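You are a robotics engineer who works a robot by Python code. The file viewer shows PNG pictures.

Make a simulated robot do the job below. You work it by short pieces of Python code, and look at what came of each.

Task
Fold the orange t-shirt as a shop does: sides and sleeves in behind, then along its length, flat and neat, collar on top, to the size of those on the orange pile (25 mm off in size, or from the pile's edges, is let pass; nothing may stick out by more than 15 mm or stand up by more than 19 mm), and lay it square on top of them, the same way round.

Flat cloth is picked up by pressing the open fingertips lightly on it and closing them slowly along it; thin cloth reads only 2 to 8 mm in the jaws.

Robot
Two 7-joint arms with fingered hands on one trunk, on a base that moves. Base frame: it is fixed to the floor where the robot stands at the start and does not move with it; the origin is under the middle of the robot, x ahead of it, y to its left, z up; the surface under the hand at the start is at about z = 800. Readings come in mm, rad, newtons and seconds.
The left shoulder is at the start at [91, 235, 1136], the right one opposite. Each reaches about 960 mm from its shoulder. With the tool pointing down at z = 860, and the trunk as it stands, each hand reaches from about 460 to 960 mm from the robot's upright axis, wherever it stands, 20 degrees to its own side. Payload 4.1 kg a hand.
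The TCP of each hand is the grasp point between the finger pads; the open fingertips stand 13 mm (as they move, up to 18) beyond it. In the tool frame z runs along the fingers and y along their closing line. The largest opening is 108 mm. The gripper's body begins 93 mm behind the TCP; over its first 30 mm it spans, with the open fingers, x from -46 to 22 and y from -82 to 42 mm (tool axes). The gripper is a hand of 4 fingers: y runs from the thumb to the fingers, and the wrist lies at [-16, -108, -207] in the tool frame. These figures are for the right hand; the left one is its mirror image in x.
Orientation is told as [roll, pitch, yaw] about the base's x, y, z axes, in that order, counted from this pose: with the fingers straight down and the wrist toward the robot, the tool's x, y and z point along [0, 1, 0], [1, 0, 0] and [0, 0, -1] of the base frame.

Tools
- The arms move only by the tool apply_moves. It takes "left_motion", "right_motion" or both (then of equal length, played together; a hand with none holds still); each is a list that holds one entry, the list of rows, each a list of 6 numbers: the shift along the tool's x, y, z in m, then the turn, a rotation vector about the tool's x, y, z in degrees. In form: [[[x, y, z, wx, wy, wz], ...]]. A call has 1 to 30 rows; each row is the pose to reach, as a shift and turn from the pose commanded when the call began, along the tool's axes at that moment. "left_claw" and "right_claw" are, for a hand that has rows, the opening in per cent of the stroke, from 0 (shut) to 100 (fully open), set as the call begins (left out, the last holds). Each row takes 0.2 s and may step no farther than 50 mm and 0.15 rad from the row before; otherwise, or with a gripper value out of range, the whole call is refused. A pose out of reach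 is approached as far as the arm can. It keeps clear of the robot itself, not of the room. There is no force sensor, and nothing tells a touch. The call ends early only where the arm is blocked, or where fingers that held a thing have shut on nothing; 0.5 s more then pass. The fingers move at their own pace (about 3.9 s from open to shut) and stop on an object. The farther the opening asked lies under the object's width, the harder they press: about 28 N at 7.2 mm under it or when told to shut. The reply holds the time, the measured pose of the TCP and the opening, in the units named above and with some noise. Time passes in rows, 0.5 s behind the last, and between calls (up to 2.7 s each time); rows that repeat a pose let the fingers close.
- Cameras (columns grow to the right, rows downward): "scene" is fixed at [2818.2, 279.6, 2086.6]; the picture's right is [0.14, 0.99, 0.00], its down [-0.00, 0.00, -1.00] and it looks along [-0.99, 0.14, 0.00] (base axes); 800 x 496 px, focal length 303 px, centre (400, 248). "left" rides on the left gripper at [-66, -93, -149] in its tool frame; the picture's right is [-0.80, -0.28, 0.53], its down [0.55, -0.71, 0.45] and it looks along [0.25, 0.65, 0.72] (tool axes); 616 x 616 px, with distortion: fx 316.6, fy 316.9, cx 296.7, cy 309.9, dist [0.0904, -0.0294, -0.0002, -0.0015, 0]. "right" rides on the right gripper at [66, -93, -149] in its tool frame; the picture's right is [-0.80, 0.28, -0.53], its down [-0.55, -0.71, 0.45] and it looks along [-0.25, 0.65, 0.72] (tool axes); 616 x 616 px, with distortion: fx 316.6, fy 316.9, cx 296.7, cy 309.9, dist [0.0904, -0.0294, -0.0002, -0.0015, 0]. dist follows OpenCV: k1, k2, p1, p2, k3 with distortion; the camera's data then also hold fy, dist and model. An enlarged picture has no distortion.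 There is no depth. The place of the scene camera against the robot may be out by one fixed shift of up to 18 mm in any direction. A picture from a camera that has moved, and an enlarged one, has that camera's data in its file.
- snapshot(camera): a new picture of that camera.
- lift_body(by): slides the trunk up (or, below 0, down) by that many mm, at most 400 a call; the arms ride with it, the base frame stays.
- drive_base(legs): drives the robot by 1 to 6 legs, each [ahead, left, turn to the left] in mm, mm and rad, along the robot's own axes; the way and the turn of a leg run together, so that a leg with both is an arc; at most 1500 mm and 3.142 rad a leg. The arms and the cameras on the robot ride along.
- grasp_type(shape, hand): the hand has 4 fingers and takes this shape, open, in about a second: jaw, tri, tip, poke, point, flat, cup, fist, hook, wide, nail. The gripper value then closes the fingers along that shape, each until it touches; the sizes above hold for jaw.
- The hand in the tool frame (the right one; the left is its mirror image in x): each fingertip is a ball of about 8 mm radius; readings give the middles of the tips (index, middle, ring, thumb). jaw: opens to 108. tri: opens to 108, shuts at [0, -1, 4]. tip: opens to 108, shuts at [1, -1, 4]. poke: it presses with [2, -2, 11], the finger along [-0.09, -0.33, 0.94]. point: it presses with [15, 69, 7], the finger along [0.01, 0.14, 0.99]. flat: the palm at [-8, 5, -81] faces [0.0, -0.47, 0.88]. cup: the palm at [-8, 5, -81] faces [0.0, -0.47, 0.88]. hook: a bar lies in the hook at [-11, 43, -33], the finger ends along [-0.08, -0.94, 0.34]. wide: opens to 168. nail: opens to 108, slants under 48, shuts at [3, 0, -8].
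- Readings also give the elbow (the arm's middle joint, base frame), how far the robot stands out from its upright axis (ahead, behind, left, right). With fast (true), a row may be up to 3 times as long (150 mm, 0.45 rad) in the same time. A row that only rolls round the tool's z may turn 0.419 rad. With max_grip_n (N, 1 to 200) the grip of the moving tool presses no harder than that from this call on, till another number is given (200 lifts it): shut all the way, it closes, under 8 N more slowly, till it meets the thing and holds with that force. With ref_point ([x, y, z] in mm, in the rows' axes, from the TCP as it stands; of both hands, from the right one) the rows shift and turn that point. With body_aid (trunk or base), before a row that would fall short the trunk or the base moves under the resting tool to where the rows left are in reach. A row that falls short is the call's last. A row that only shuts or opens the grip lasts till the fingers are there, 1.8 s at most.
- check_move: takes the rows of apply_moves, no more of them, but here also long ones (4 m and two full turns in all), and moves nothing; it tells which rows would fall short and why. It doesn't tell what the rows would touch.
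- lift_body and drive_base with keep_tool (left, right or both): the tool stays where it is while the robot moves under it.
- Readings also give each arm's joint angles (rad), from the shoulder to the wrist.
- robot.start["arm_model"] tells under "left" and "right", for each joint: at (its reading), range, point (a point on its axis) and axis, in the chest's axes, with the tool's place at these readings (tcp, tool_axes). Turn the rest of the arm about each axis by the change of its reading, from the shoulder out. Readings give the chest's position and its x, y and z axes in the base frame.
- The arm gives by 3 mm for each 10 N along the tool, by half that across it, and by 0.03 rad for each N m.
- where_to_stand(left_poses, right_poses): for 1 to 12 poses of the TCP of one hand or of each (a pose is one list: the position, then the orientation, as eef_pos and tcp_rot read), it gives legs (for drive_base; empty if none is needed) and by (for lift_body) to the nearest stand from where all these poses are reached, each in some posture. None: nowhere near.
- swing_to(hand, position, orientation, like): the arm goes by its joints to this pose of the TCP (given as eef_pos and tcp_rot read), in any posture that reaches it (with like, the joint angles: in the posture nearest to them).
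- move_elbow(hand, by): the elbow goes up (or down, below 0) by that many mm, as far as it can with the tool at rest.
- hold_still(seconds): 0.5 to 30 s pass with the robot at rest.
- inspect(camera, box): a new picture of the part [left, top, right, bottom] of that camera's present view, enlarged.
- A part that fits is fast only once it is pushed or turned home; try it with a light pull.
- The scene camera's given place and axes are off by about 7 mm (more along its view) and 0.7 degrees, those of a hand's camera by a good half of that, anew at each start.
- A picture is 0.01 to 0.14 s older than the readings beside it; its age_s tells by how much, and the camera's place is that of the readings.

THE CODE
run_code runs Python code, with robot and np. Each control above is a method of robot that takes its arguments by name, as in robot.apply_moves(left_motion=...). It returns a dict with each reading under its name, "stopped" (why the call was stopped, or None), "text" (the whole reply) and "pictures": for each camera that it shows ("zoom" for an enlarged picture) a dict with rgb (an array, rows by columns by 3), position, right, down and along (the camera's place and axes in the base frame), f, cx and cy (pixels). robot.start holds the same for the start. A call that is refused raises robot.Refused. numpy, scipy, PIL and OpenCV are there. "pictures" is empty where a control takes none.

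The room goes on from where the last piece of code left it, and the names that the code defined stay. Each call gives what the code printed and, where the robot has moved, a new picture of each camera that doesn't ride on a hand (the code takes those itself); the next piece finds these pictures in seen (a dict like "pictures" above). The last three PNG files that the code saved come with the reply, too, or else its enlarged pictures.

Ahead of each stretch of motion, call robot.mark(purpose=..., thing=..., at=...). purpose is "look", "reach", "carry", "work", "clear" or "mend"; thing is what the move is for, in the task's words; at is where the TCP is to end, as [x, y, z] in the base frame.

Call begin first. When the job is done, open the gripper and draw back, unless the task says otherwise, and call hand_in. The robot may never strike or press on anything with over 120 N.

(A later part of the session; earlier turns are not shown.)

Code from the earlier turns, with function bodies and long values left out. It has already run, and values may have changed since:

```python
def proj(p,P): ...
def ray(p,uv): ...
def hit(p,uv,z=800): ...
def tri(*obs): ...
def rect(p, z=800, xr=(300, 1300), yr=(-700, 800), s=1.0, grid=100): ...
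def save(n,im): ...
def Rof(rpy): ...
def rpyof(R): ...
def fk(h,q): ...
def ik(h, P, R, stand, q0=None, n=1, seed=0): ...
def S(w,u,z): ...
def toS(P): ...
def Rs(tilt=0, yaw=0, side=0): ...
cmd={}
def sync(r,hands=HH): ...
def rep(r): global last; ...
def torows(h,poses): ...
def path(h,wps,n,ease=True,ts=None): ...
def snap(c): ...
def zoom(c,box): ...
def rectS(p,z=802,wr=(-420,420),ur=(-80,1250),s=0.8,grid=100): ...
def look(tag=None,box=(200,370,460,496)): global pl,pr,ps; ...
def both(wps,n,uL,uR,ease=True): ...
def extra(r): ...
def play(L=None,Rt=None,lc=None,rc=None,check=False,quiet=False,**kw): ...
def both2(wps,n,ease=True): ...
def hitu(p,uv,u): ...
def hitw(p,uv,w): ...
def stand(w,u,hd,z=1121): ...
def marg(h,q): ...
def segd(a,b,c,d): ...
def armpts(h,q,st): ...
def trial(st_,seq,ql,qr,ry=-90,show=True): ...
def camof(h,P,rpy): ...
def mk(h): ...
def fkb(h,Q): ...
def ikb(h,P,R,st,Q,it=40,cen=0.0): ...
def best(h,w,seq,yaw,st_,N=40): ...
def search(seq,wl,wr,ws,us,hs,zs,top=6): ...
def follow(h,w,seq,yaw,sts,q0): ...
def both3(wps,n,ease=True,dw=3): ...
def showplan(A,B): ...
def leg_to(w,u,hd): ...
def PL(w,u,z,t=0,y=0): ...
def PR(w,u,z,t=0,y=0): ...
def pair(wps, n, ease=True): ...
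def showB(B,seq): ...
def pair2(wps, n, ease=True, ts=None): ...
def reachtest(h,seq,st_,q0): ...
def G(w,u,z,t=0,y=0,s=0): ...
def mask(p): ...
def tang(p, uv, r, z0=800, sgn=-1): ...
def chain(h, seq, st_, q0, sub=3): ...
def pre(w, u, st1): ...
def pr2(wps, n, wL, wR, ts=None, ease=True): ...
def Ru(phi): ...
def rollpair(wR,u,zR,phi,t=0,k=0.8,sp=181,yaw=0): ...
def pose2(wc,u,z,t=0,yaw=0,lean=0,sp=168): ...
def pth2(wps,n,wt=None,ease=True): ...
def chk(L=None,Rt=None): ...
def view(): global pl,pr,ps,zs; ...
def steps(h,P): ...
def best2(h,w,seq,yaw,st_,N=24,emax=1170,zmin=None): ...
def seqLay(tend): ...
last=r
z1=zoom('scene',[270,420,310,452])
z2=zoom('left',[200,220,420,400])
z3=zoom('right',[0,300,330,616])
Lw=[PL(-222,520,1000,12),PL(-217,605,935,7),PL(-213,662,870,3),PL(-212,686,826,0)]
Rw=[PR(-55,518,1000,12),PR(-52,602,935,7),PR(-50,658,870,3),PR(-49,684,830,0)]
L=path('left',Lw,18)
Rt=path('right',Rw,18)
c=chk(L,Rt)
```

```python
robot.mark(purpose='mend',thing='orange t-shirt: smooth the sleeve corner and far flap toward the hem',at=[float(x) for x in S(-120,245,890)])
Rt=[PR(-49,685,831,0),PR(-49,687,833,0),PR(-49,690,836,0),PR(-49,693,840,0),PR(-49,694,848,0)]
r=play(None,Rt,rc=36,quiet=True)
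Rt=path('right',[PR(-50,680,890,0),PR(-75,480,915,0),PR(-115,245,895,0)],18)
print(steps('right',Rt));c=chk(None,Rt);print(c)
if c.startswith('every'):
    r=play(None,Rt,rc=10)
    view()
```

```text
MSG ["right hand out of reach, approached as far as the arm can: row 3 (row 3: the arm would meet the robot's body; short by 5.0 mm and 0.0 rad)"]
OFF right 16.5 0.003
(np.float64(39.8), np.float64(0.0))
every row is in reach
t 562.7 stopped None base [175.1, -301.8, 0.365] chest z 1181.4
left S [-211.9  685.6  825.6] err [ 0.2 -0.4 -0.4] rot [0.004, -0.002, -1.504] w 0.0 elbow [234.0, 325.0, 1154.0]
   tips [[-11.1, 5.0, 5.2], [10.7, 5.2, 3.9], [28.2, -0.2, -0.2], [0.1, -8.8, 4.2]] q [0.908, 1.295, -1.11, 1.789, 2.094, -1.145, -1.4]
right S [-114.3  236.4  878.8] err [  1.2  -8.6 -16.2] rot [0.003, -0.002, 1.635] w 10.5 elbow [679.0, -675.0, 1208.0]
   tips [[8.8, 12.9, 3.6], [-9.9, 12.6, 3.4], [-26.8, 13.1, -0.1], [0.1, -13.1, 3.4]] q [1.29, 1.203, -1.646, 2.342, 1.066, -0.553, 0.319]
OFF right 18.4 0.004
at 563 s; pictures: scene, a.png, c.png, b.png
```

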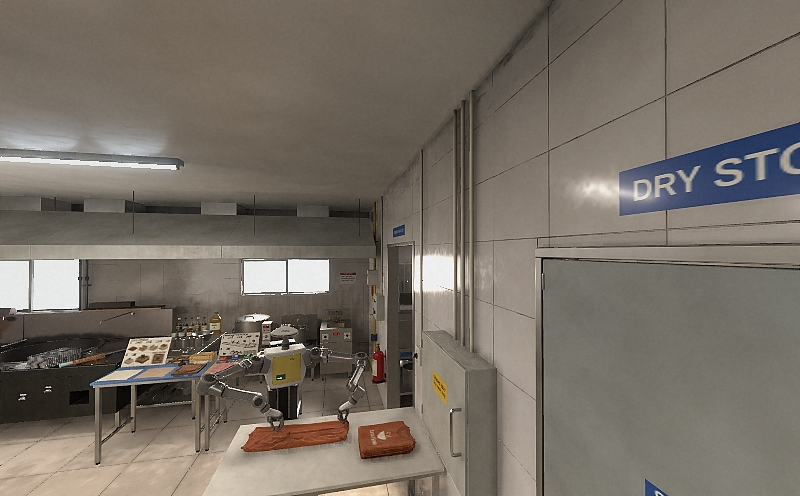

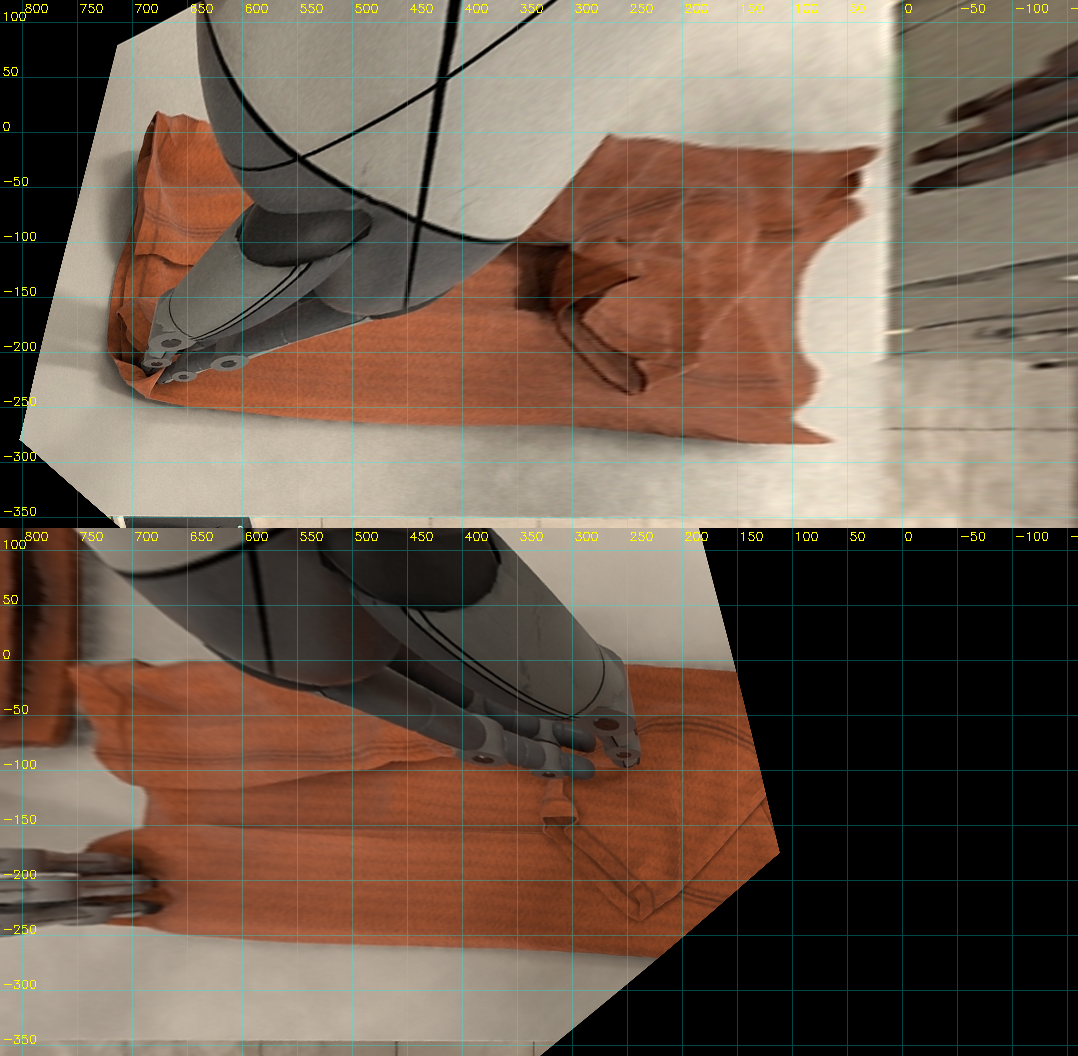

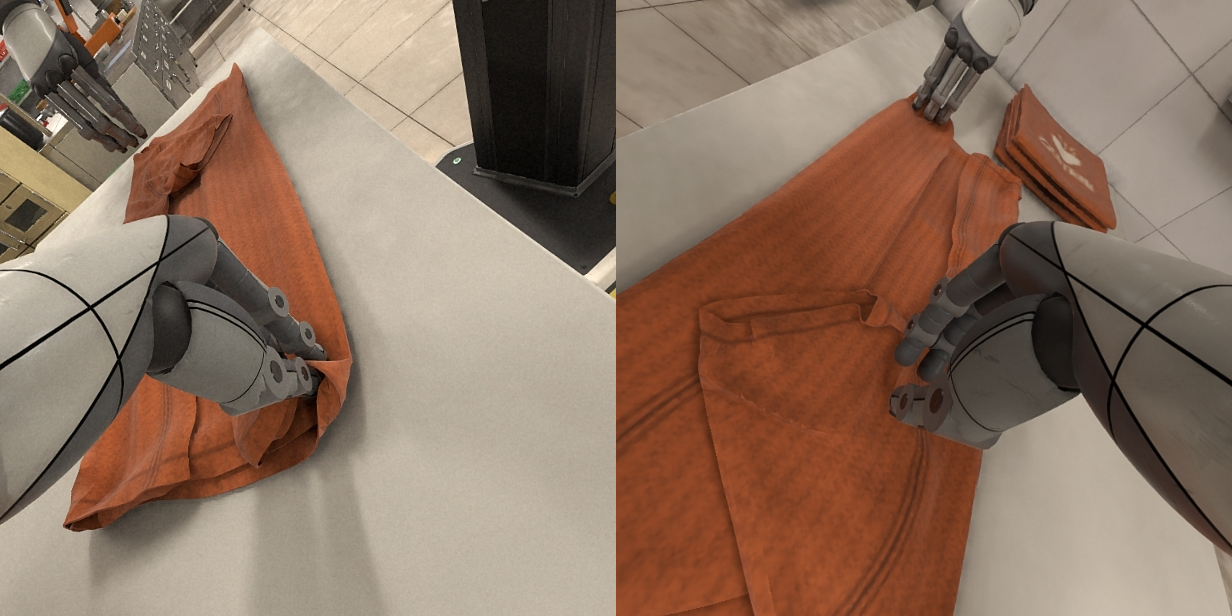

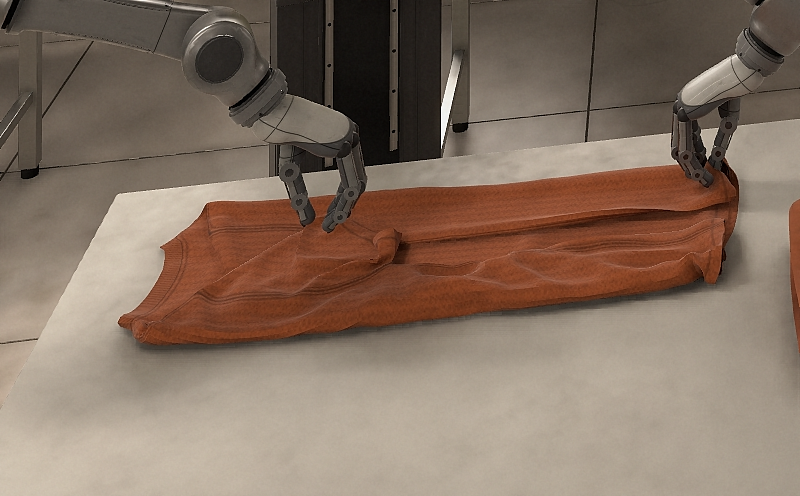

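```python
sync(last,('right',))
z1=zoom('right',[200,240,340,380]);save('a',z1['rgb'])
z2=zoom('left',[50,350,370,560]);save('b',z2['rgb'])
z3=zoom('scene',[270,425,350,455]);save('c',z3['rgb'])
```

```text
at 563 s; pictures: a.png, b.png, c.png
```

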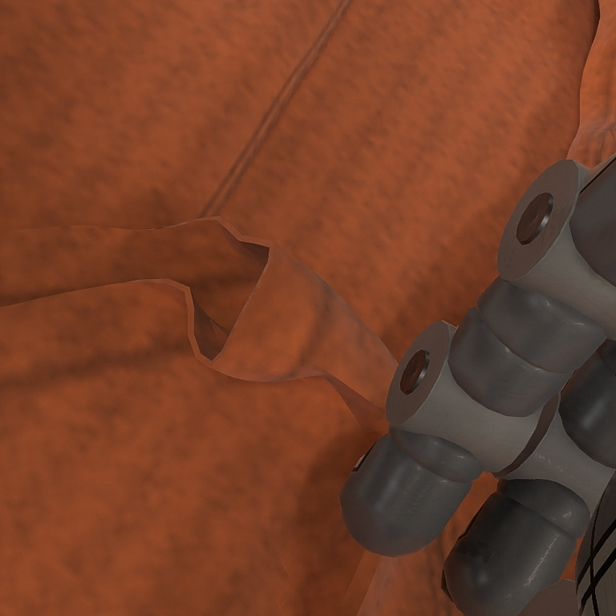

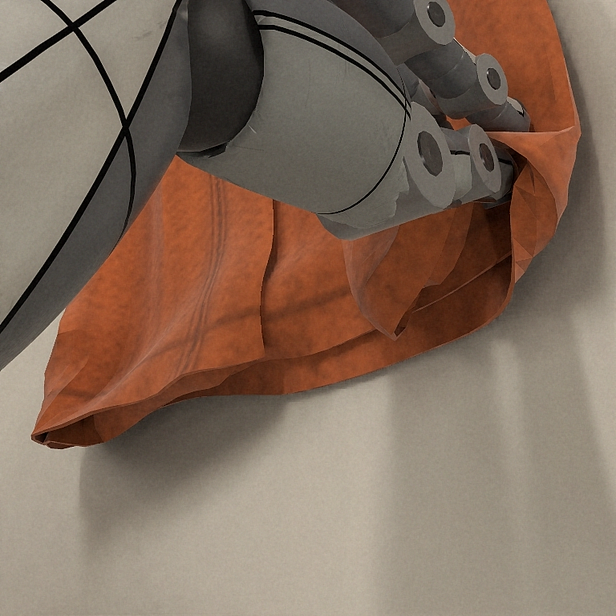

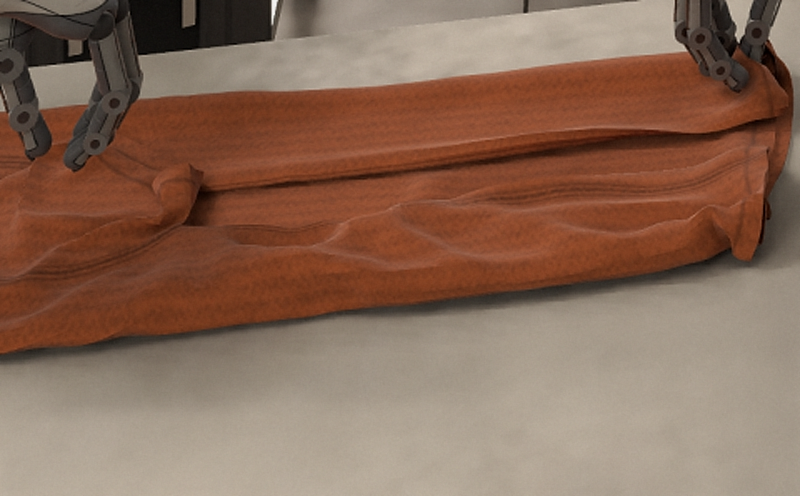

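```python
Rw=[PR(-140,252,846),PR(-142,266,828),PR(-142,310,826),PR(-142,352,826),PR(-128,352,856),PR(-72,305,858),PR(-56,295,836),PR(-55,315,825),PR(-55,430,825)]
ts=[0,.10,.17,.28,.39,.48,.62,.70,.78,1]
Rt=path('right',Rw,30,ease=False,ts=ts)
print(steps('right',Rt));c=chk(None,Rt);print(c)
if c.startswith('every'):
    r=play(None,Rt)
    pl=snap('left');pr=snap('right');save('c',np.hstack([pl['rgb'],pr['rgb']]))
    zs=zoom('scene',[220,400,360,470]);save('b',zs['rgb'])
    a=rectS(zs,z=808,wr=(-340,60),ur=(-80,760),s=1.3,grid=50);save('a',a)
```

```text
(np.float64(23.1), np.float64(0.001))
every row is in reach
t 569.2 stopped None base [175.1, -301.8, 0.365] chest z 1180.9
left S [-212.   686.3  825.1] err [-0.   0.3 -0.9] rot [0.004, -0.002, -1.504] w 0.0 elbow [234.0, 325.0, 1154.0]
   tips [[-11.1, 5.0, 5.2], [10.7, 5.2, 3.9], [28.2, -0.2, -0.2], [0.1, -8.8, 4.2]] q [0.908, 1.297, -1.11, 1.792, 2.094, -1.145, -1.398]
right S [-54.4 430.7 824.9] err [ 0.6  0.7 -0.1] rot [-0.004, 0.007, 1.634] w 10.5 elbow [723.0, -480.0, 1150.0]
   tips [[8.8, 12.9, 3.6], [-9.8, 12.0, 3.5], [-26.8, 13.1, -0.1], [0.1, -13.1, 3.4]] q [1.351, 0.656, -1.621, 1.798, 1.176, -0.571, 0.305]
at 570 s; pictures: scene, c.png, b.png, a.png
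```

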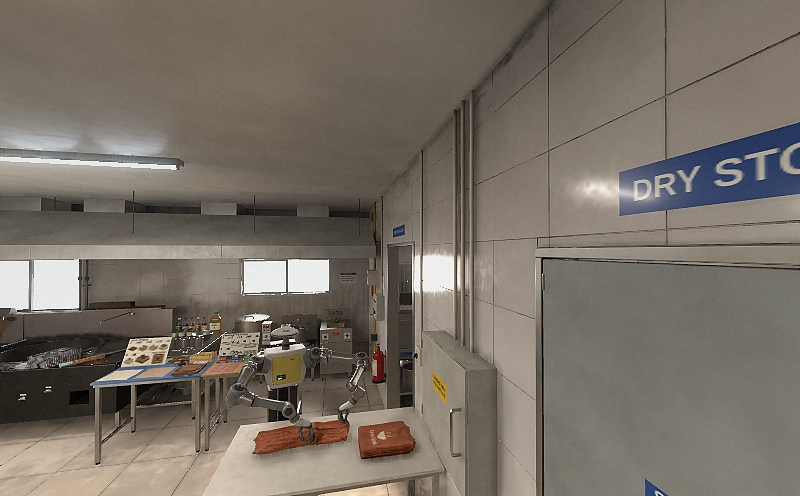

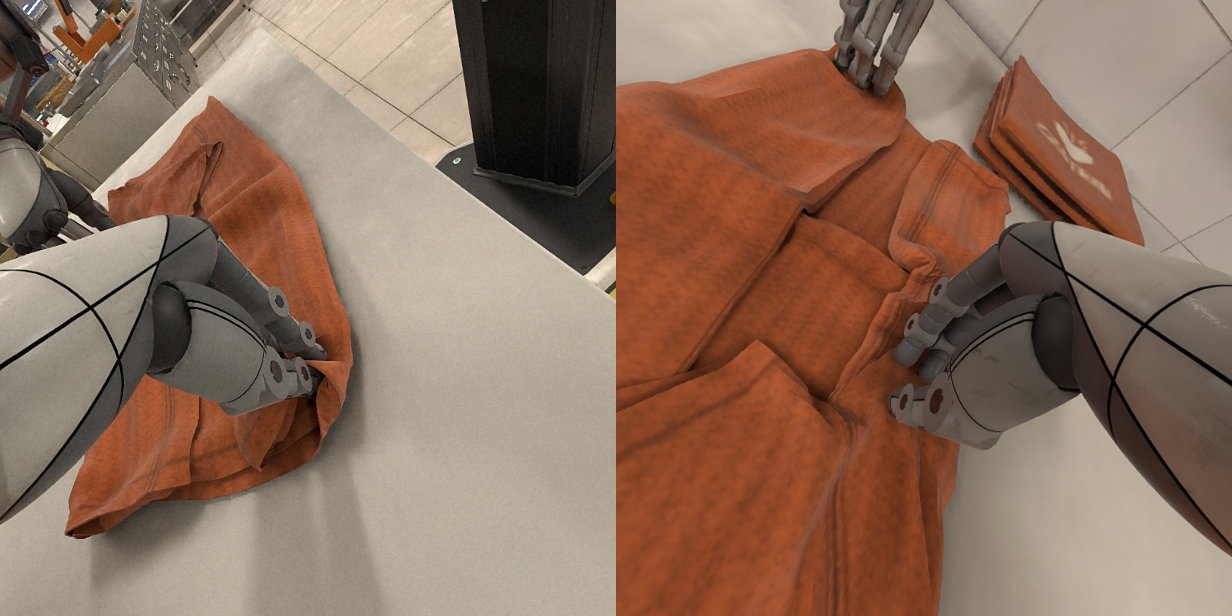

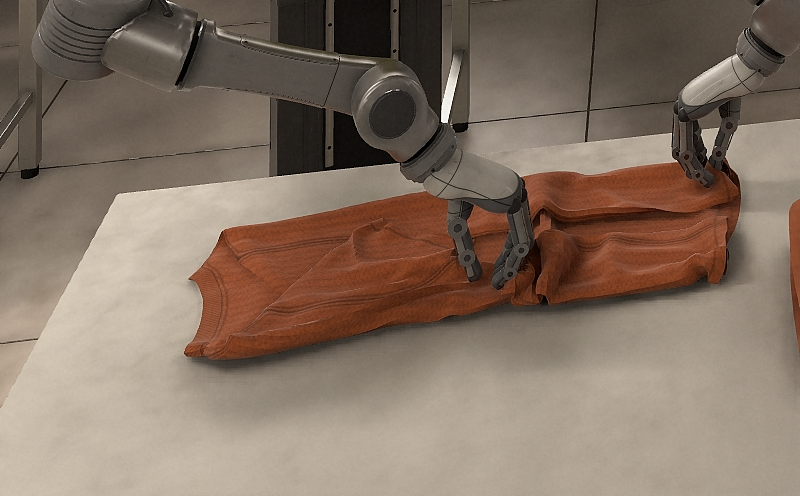

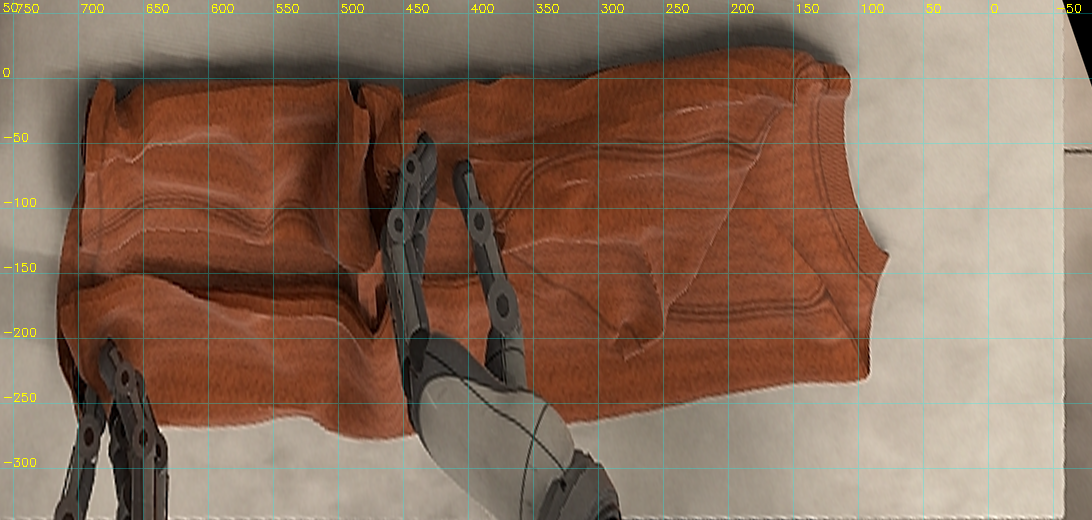

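```python
robot.mark(purpose='mend',thing='orange t-shirt: draw the chest back to pull out the pleat',at=[float(x) for x in S(-143,82,813)])
Rw=[PR(-55,418,862),PR(-70,280,890),PR(-83,155,850),PR(-83,148,814),PR(-108,118,813),PR(-143,82,813)]
ts=[0,.10,.30,.50,.64,.80,1]
Rt=path('right',Rw,28,ease=False,ts=ts)
print(steps('right',Rt));c=chk(None,Rt);print(c)
if c.startswith('every'):
    r=play(None,Rt)
    pl=snap('left');pr=snap('right');save('c',np.hstack([pl['rgb'],pr['rgb']]))
    zs=zoom('scene',[220,400,360,470]);save('b',zs['rgb'])
    a=rectS(zs,z=808,wr=(-340,60),ur=(-80,760),s=1.3,grid=50);save('a',a)
```

```text
(np.float64(30.9), np.float64(0.0))
every row is in reach
t 575.8 stopped None base [175.1, -301.8, 0.365] chest z 1181.4
left S [-212.1  685.3  825.8] err [-0.  -0.7 -0.2] rot [0.004, 0.0, -1.504] w 0.0 elbow [235.0, 325.0, 1154.0]
   tips [[-11.1, 5.0, 5.2], [10.7, 5.2, 3.9], [28.2, -0.2, -0.2], [0.1, -8.8, 4.2]] q [0.908, 1.293, -1.112, 1.785, 2.094, -1.147, -1.401]
right S [-143.4   81.2  814. ] err [-0.3 -0.8  1. ] rot [-0.003, 0.002, 1.634] w 10.2 elbow [595.0, -781.0, 1217.0]
   tips [[8.8, 12.9, 3.6], [-9.8, 13.3, 4.5], [-26.8, 13.1, -0.1], [0.1, -13.1, 3.4]] q [1.061, 1.524, -1.749, 2.405, 1.07, -0.353, -0.047]
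at 576 s; pictures: scene, c.png, b.png, a.png
```

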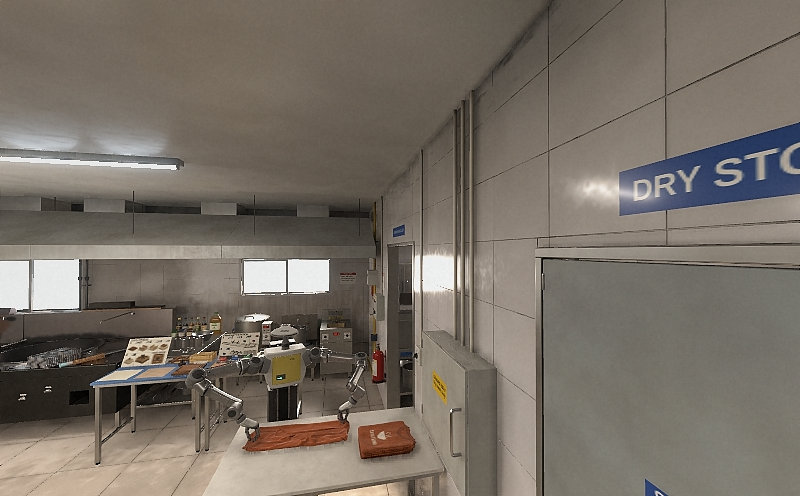

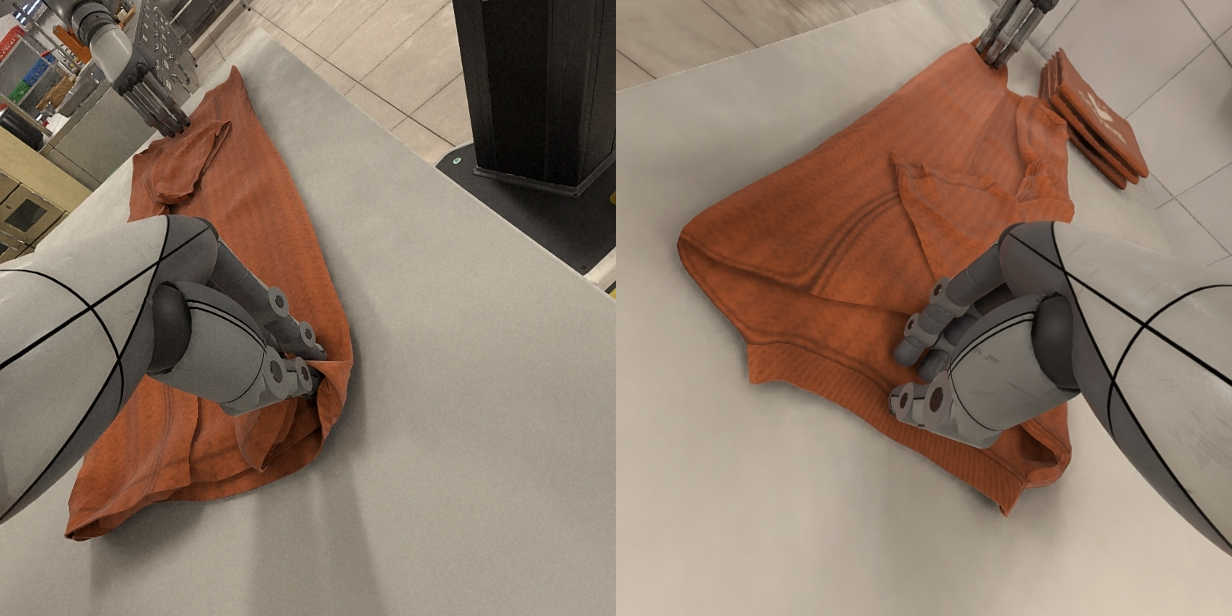

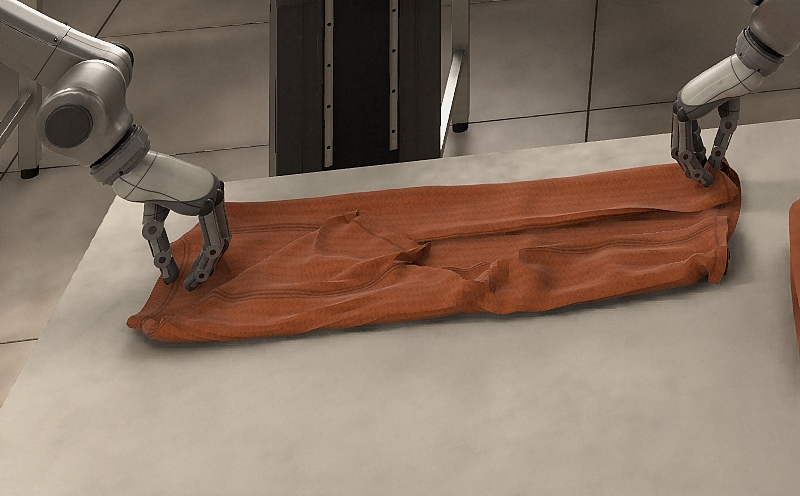

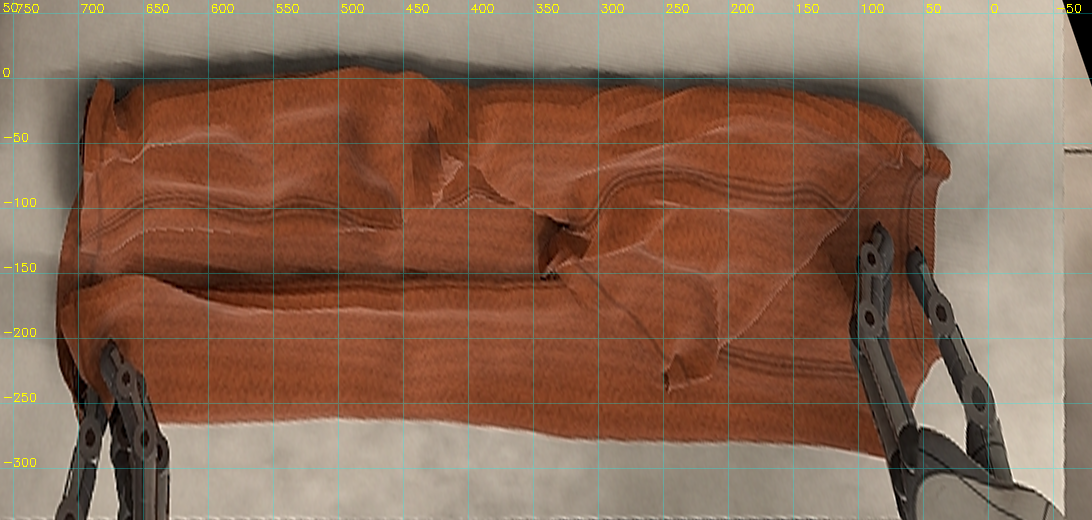

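```python
z1=zoom('right',[330,380,480,530]);save('a',z1['rgb'])
z3=zoom('scene',[238,425,290,455]);save('b',z3['rgb'])
z2=zoom('right',[260,80,480,300]);save('c',z2['rgb'])
```

```text
at 576 s; pictures: a.png, b.png, c.png
```

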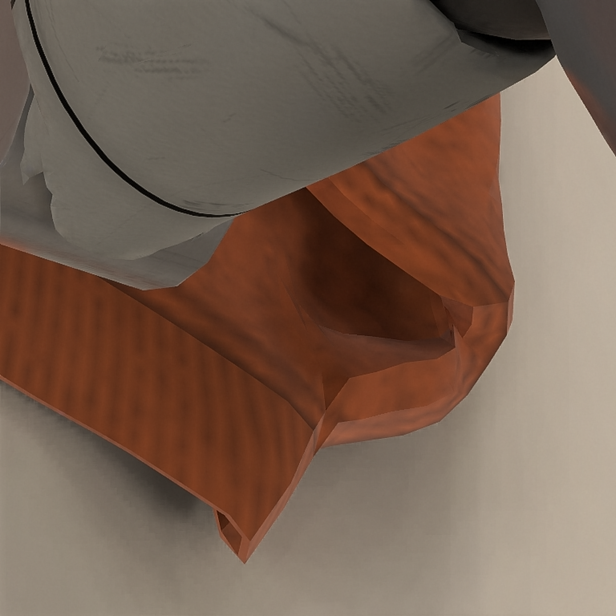

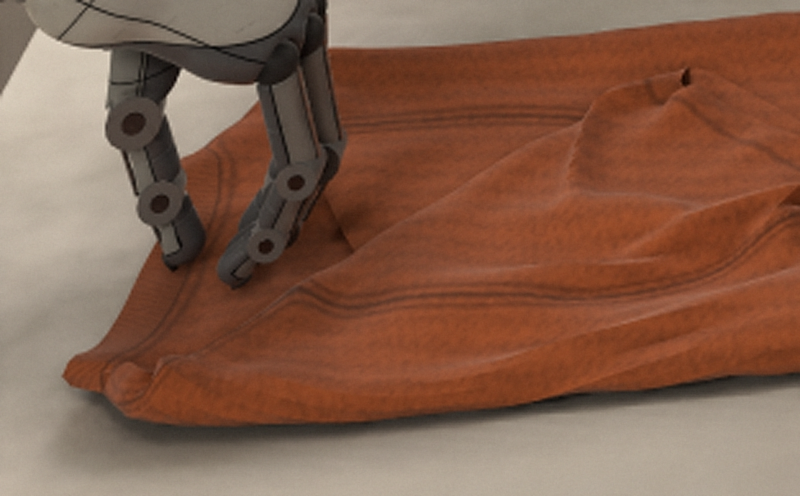

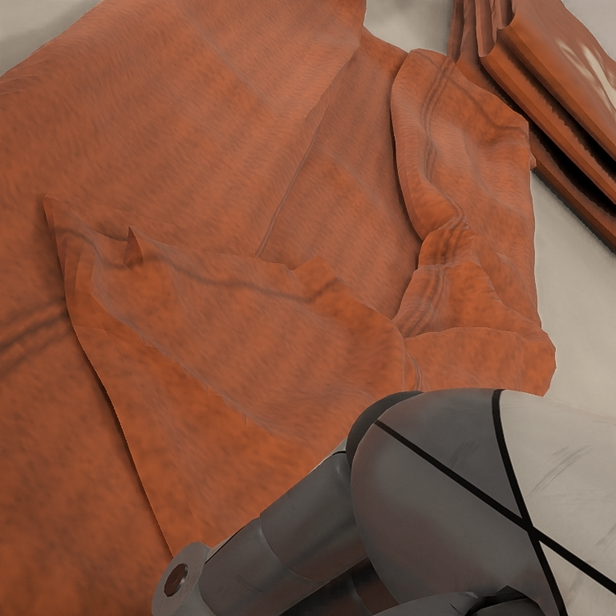

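```python
robot.mark(purpose='mend',thing='orange t-shirt: square the far shoulder fold',at=[float(x) for x in S(-38,98,823)])
Rw=[PR(-138,84,845),PR(-100,112,862),PR(-78,129,845),PR(-76,128,823),PR(-57,113,822),PR(-38,98,822)]
ts=[0,.15,.32,.47,.62,.81,1]
Rt=path('right',Rw,18,ease=False,ts=ts)
print(steps('right',Rt));c=chk(None,Rt);print(c)
def view2(box=(220,400,360,470)):
    global pl,pr,zs
    pl=snap('left');pr=snap('right');save('c',np.hstack([pl['rgb'],pr['rgb']]))
    zs=zoom('scene',list(box));save('b',zs['rgb'])
    a=rectS(zs,z=808,wr=(-340,60),ur=(-160,760),s=1.2,grid=50);save('a',a)
if c.startswith('every'):
    r=play(None,Rt)
    view2()
```

```text
(np.float64(20.0), np.float64(0.0))
every row is in reach
t 580.0 stopped None base [175.1, -301.8, 0.365] chest z 1181.0
left S [-211.9  685.3  825.7] err [ 0.2 -0.7 -0.3] rot [0.004, 0.0, -1.504] w 0.0 elbow [234.0, 325.0, 1154.0]
   tips [[-11.1, 5.0, 5.2], [10.7, 5.2, 3.9], [28.2, -0.2, -0.2], [0.1, -8.8, 4.2]] q [0.908, 1.295, -1.11, 1.789, 2.096, -1.147, -1.4]
right S [-38.3  97.2 822.2] err [-0.2 -0.8  0.2] rot [-0.003, 0.002, 1.634] w 12.2 elbow [640.0, -732.0, 1229.0]
   tips [[8.8, 12.9, 3.6], [-9.8, 13.3, 4.5], [-26.8, 13.1, -0.1], [0.1, -13.1, 3.4]] q [1.269, 1.388, -1.735, 2.114, 1.744, -0.415, -0.543]
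at 580 s; pictures: scene, c.png, b.png, a.png
```

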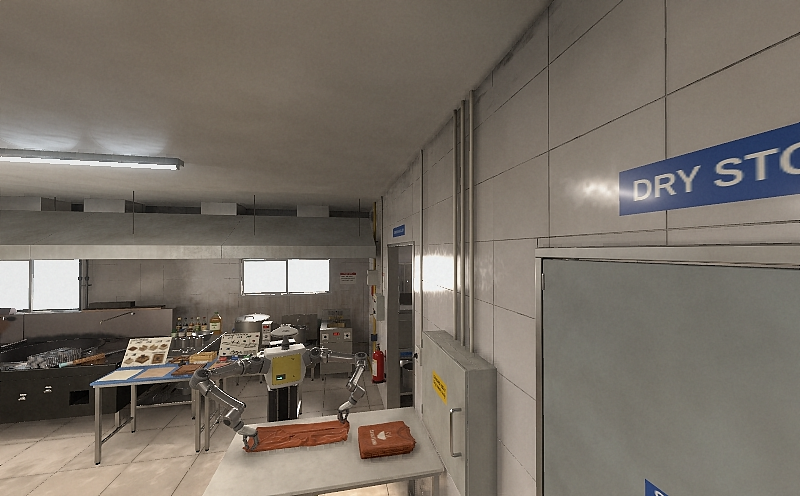

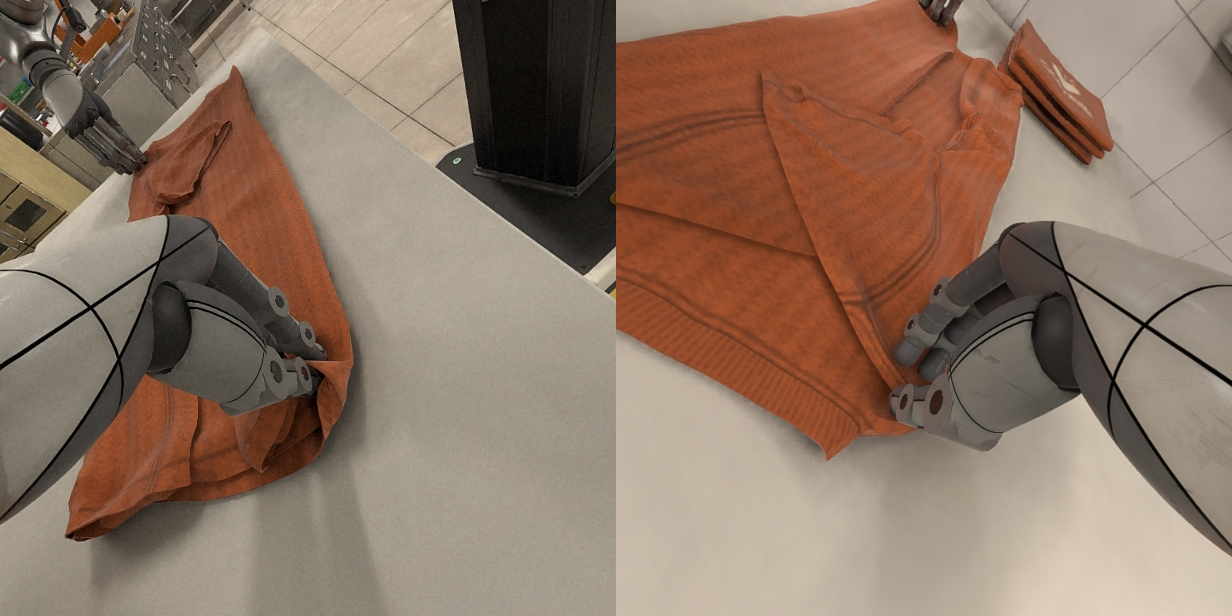

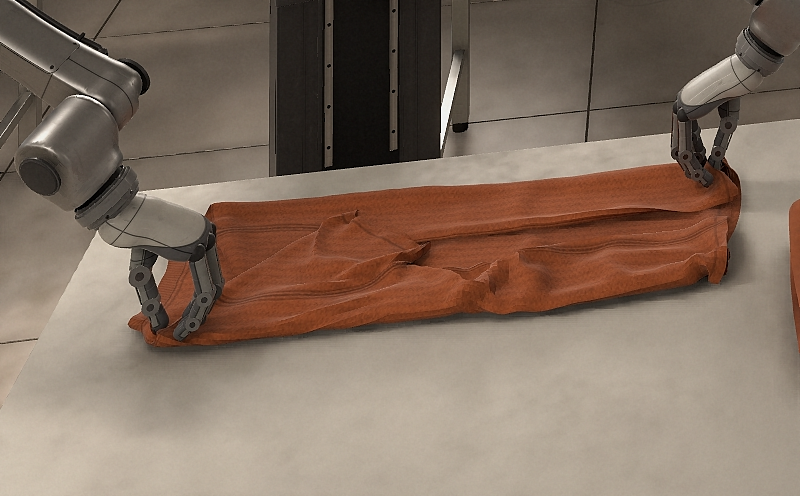

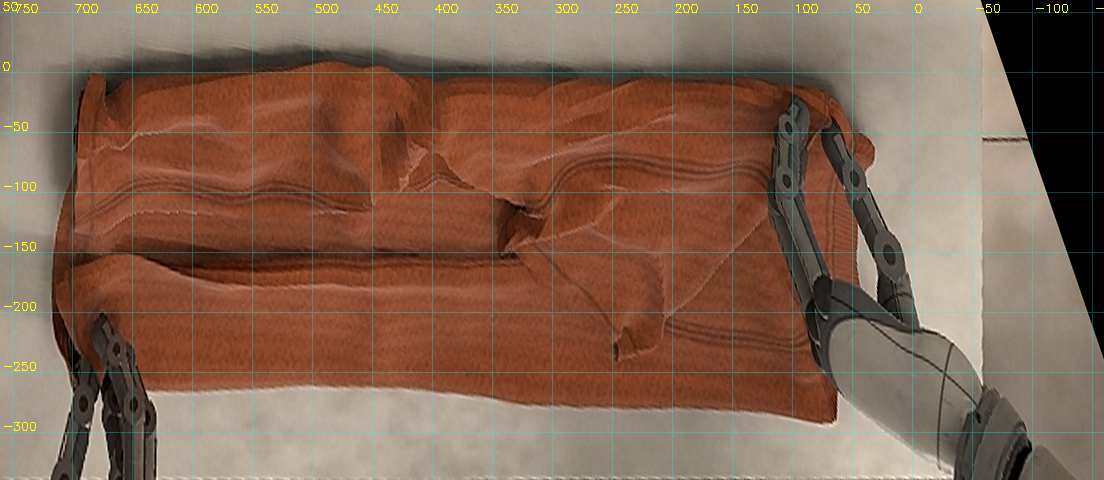

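```python
a=rectS(pr,z=810,wr=(-280,40),ur=(0,400),s=2.2,grid=20);save('a',a)
for nm,uv,z in [('shoulder pt B',(224,300),812),('edge near thumb',(278,388),815),('cross A/B edges',(200,257),809),('collar tip B',(212,460),803),('armpit',(325,152),825),('sleeve top corner',(149,72),820)]:
    print(nm,np.round(toS(hit(pr,uv,z))))
```

```text
shoulder pt B [-95. 120. 812.]
edge near thumb [-44.  87. 815.]
cross A/B edges [-122.  140.  809.]
collar tip B [-58.  43. 803.]
armpit [-89. 329. 825.]
sleeve top corner [-222.  246.  820.]
at 580 s; pictures: a.png
```

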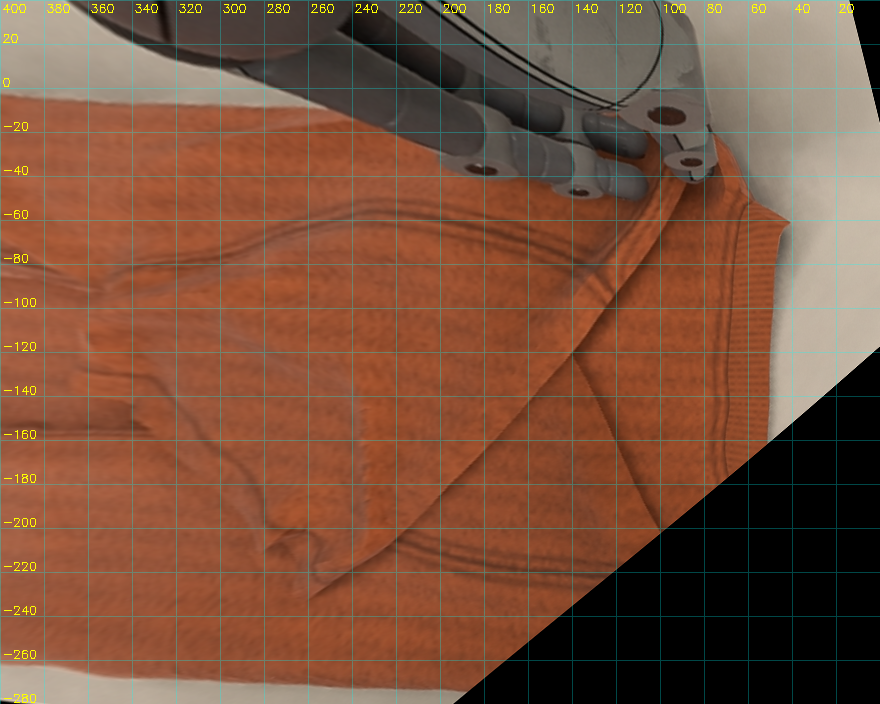

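```python
robot.mark(purpose='mend',thing='orange t-shirt: pinch the far flap at the shoulder to square its fold',at=[float(x) for x in S(-76,143,818)])
Rw=[PR(-42,102,850,0,-6),PR(-70,136,858,0,-24),PR(-76,143,840,0,-30),PR(-76,143,818,0,-30)]
Rt=path('right',Rw,11,ease=False,ts=[0,.25,.55,.75,1])
print(steps('right',Rt));c=chk(None,Rt);print(c)
if c.startswith('every'):
    r=play(None,Rt,rc=35)
    r=play(None,[cmd['right']]*2,rc=0)
    r=play(None,path('right',[PR(-72,138,846,0,-30)],4))
    view2((230,405,300,460))
```

```text
(np.float64(17.4), np.float64(0.095))
every row is in reach
t 582.8 stopped None base [175.1, -301.8, 0.365] chest z 1180.1
left S [-211.9  685.4  825.7] err [ 0.2 -0.6 -0.3] rot [0.004, 0.0, -1.504] w 0.0 elbow [234.0, 325.0, 1153.0]
   tips [[-11.1, 5.0, 5.2], [10.7, 5.2, 3.9], [28.2, -0.2, -0.2], [0.1, -8.8, 4.2]] q [0.909, 1.295, -1.11, 1.789, 2.096, -1.147, -1.4]
right S [-76.7 142.3 818.7] err [-0.6 -0.7  0.7] rot [-0.002, 0.002, 1.105] w 37.7 elbow [621.0, -754.0, 1151.0]
   tips [[8.9, 25.5, 3.8], [-9.7, 26.3, 4.3], [-27.5, 27.0, 0.6], [-2.2, -27.2, 3.6]] q [0.892, 1.342, -1.504, 2.313, 0.497, -0.634, 0.899]
t 585.9 stopped None base [175.1, -301.8, 0.365] chest z 1180.1
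left S [-212.   685.4  825.7] err [ 0.1 -0.6 -0.3] rot [0.004, 0.0, -1.504] w 0.0 elbow [235.0, 325.0, 1152.9]
   tips [[-11.1, 5.0, 5.2], [10.7, 5.2, 3.9], [28.2, -0.2, -0.2], [0.1, -8.8, 4.2]] q [0.909, 1.295, -1.11, 1.787, 2.096, -1.148, -1.4]
right S [-76.4 142.6 818.5] err [-0.3 -0.4  0.5] rot [-0.002, 0.004, 1.106] w 0.0 elbow [621.0, -753.0, 1151.0]
   tips [[10.2, 1.1, 3.8], [-7.2, 0.2, 5.4], [-26.9, 0.4, -0.5], [1.1, -6.6, 3.6]] q [0.894, 1.34, -1.506, 2.311, 0.501, -0.634, 0.897]
t 587.3 stopped None base [175.1, -301.8, 0.365] chest z 1180.1
left S [-211.9  685.4  825.7] err [ 0.2 -0.6 -0.3] rot [0.004, 0.0, -1.504] w 0.0 elbow [235.0, 325.0, 1152.9]
   tips [[-11.1, 5.0, 5.2], [10.7, 5.2, 3.9], [28.2, -0.2, -0.2], [0.1, -8.8, 4.2]] q [0.909, 1.295, -1.11, 1.789, 2.096, -1.148, -1.4]
right S [-72.6 137.7 846.2] err [-0.6 -0.3  0.2] rot [-0.002, 0.002, 1.106] w 0.0 elbow [619.0, -759.0, 1174.0]
   tips [[10.2, 1.1, 3.8], [-7.2, 0.2, 5.4], [-26.9, 0.4, -0.5], [1.3, -6.1, 2.6]] q [0.953, 1.393, -1.504, 2.351, 0.586, -0.635, 0.866]
at 587 s; pictures: scene, c.png, b.png, a.png
```

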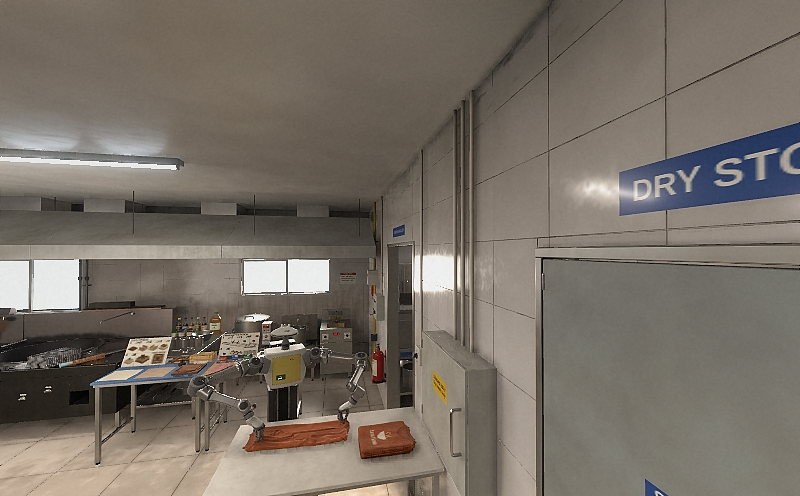

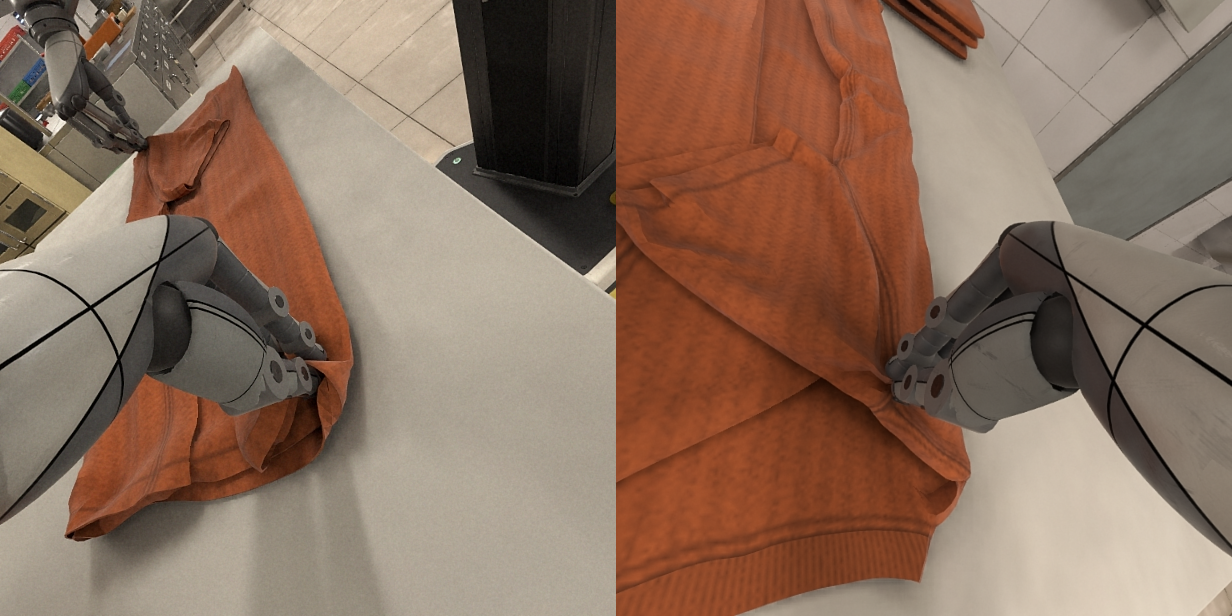

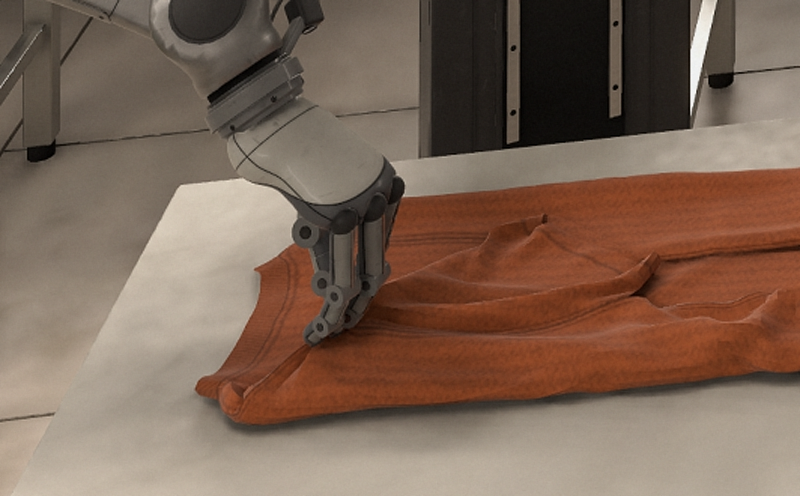

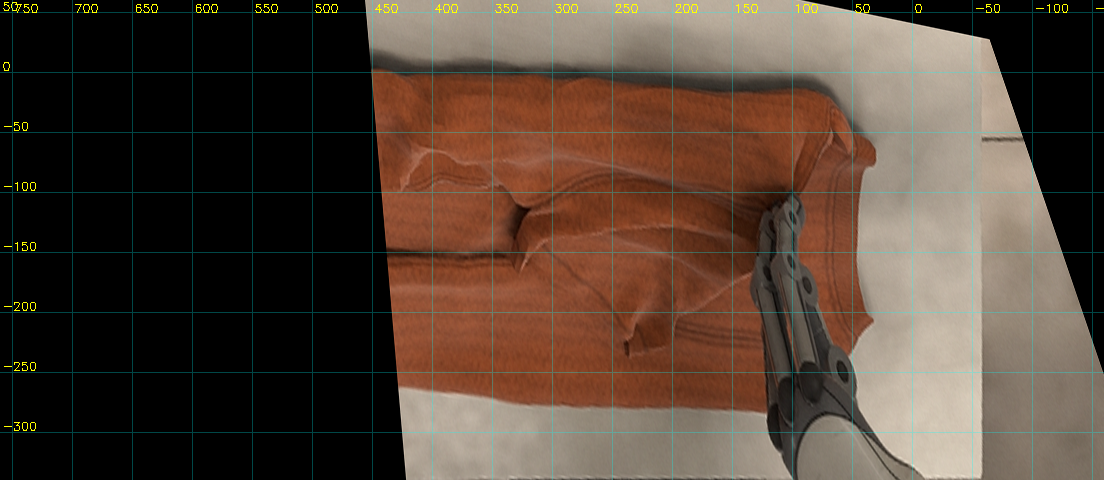

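```python
robot.mark(purpose='mend',thing='orange t-shirt: square the far shoulder fold',at=[float(x) for x in S(-48,110,826)])
Rt=path('right',[PR(-54,116,843,0,-30),PR(-48,110,826,0,-30)],7)
r=play(None,Rt)
view2()
a=rectS(pr,z=810,wr=(-280,40),ur=(0,560),s=1.8,grid=20);save('a2',a)
```

```text
t 589.2 stopped None base [175.1, -301.8, 0.365] chest z 1184.8
left S [-211.9  685.3  825.7] err [ 0.2 -0.7 -0.3] rot [0.004, 0.0, -1.504] w 0.0 elbow [235.0, 325.0, 1155.0]
   tips [[-11.1, 5.0, 5.2], [10.7, 5.2, 3.9], [28.2, -0.2, -0.2], [0.1, -8.8, 4.2]] q [0.904, 1.29, -1.114, 1.784, 2.093, -1.143, -1.403]
right S [-48.1 109.1 826.2] err [-0.1 -0.9  0.2] rot [-0.002, 0.002, 1.106] w 0.0 elbow [612.0, -765.0, 1179.0]
   tips [[10.2, 1.1, 3.8], [-7.2, 0.2, 5.4], [-26.9, 0.4, -0.5], [1.3, -6.1, 2.6]] q [0.934, 1.414, -1.538, 2.251, 0.613, -0.517, 0.789]
at 589 s; pictures: scene, b.png, a.png, a2.png
```

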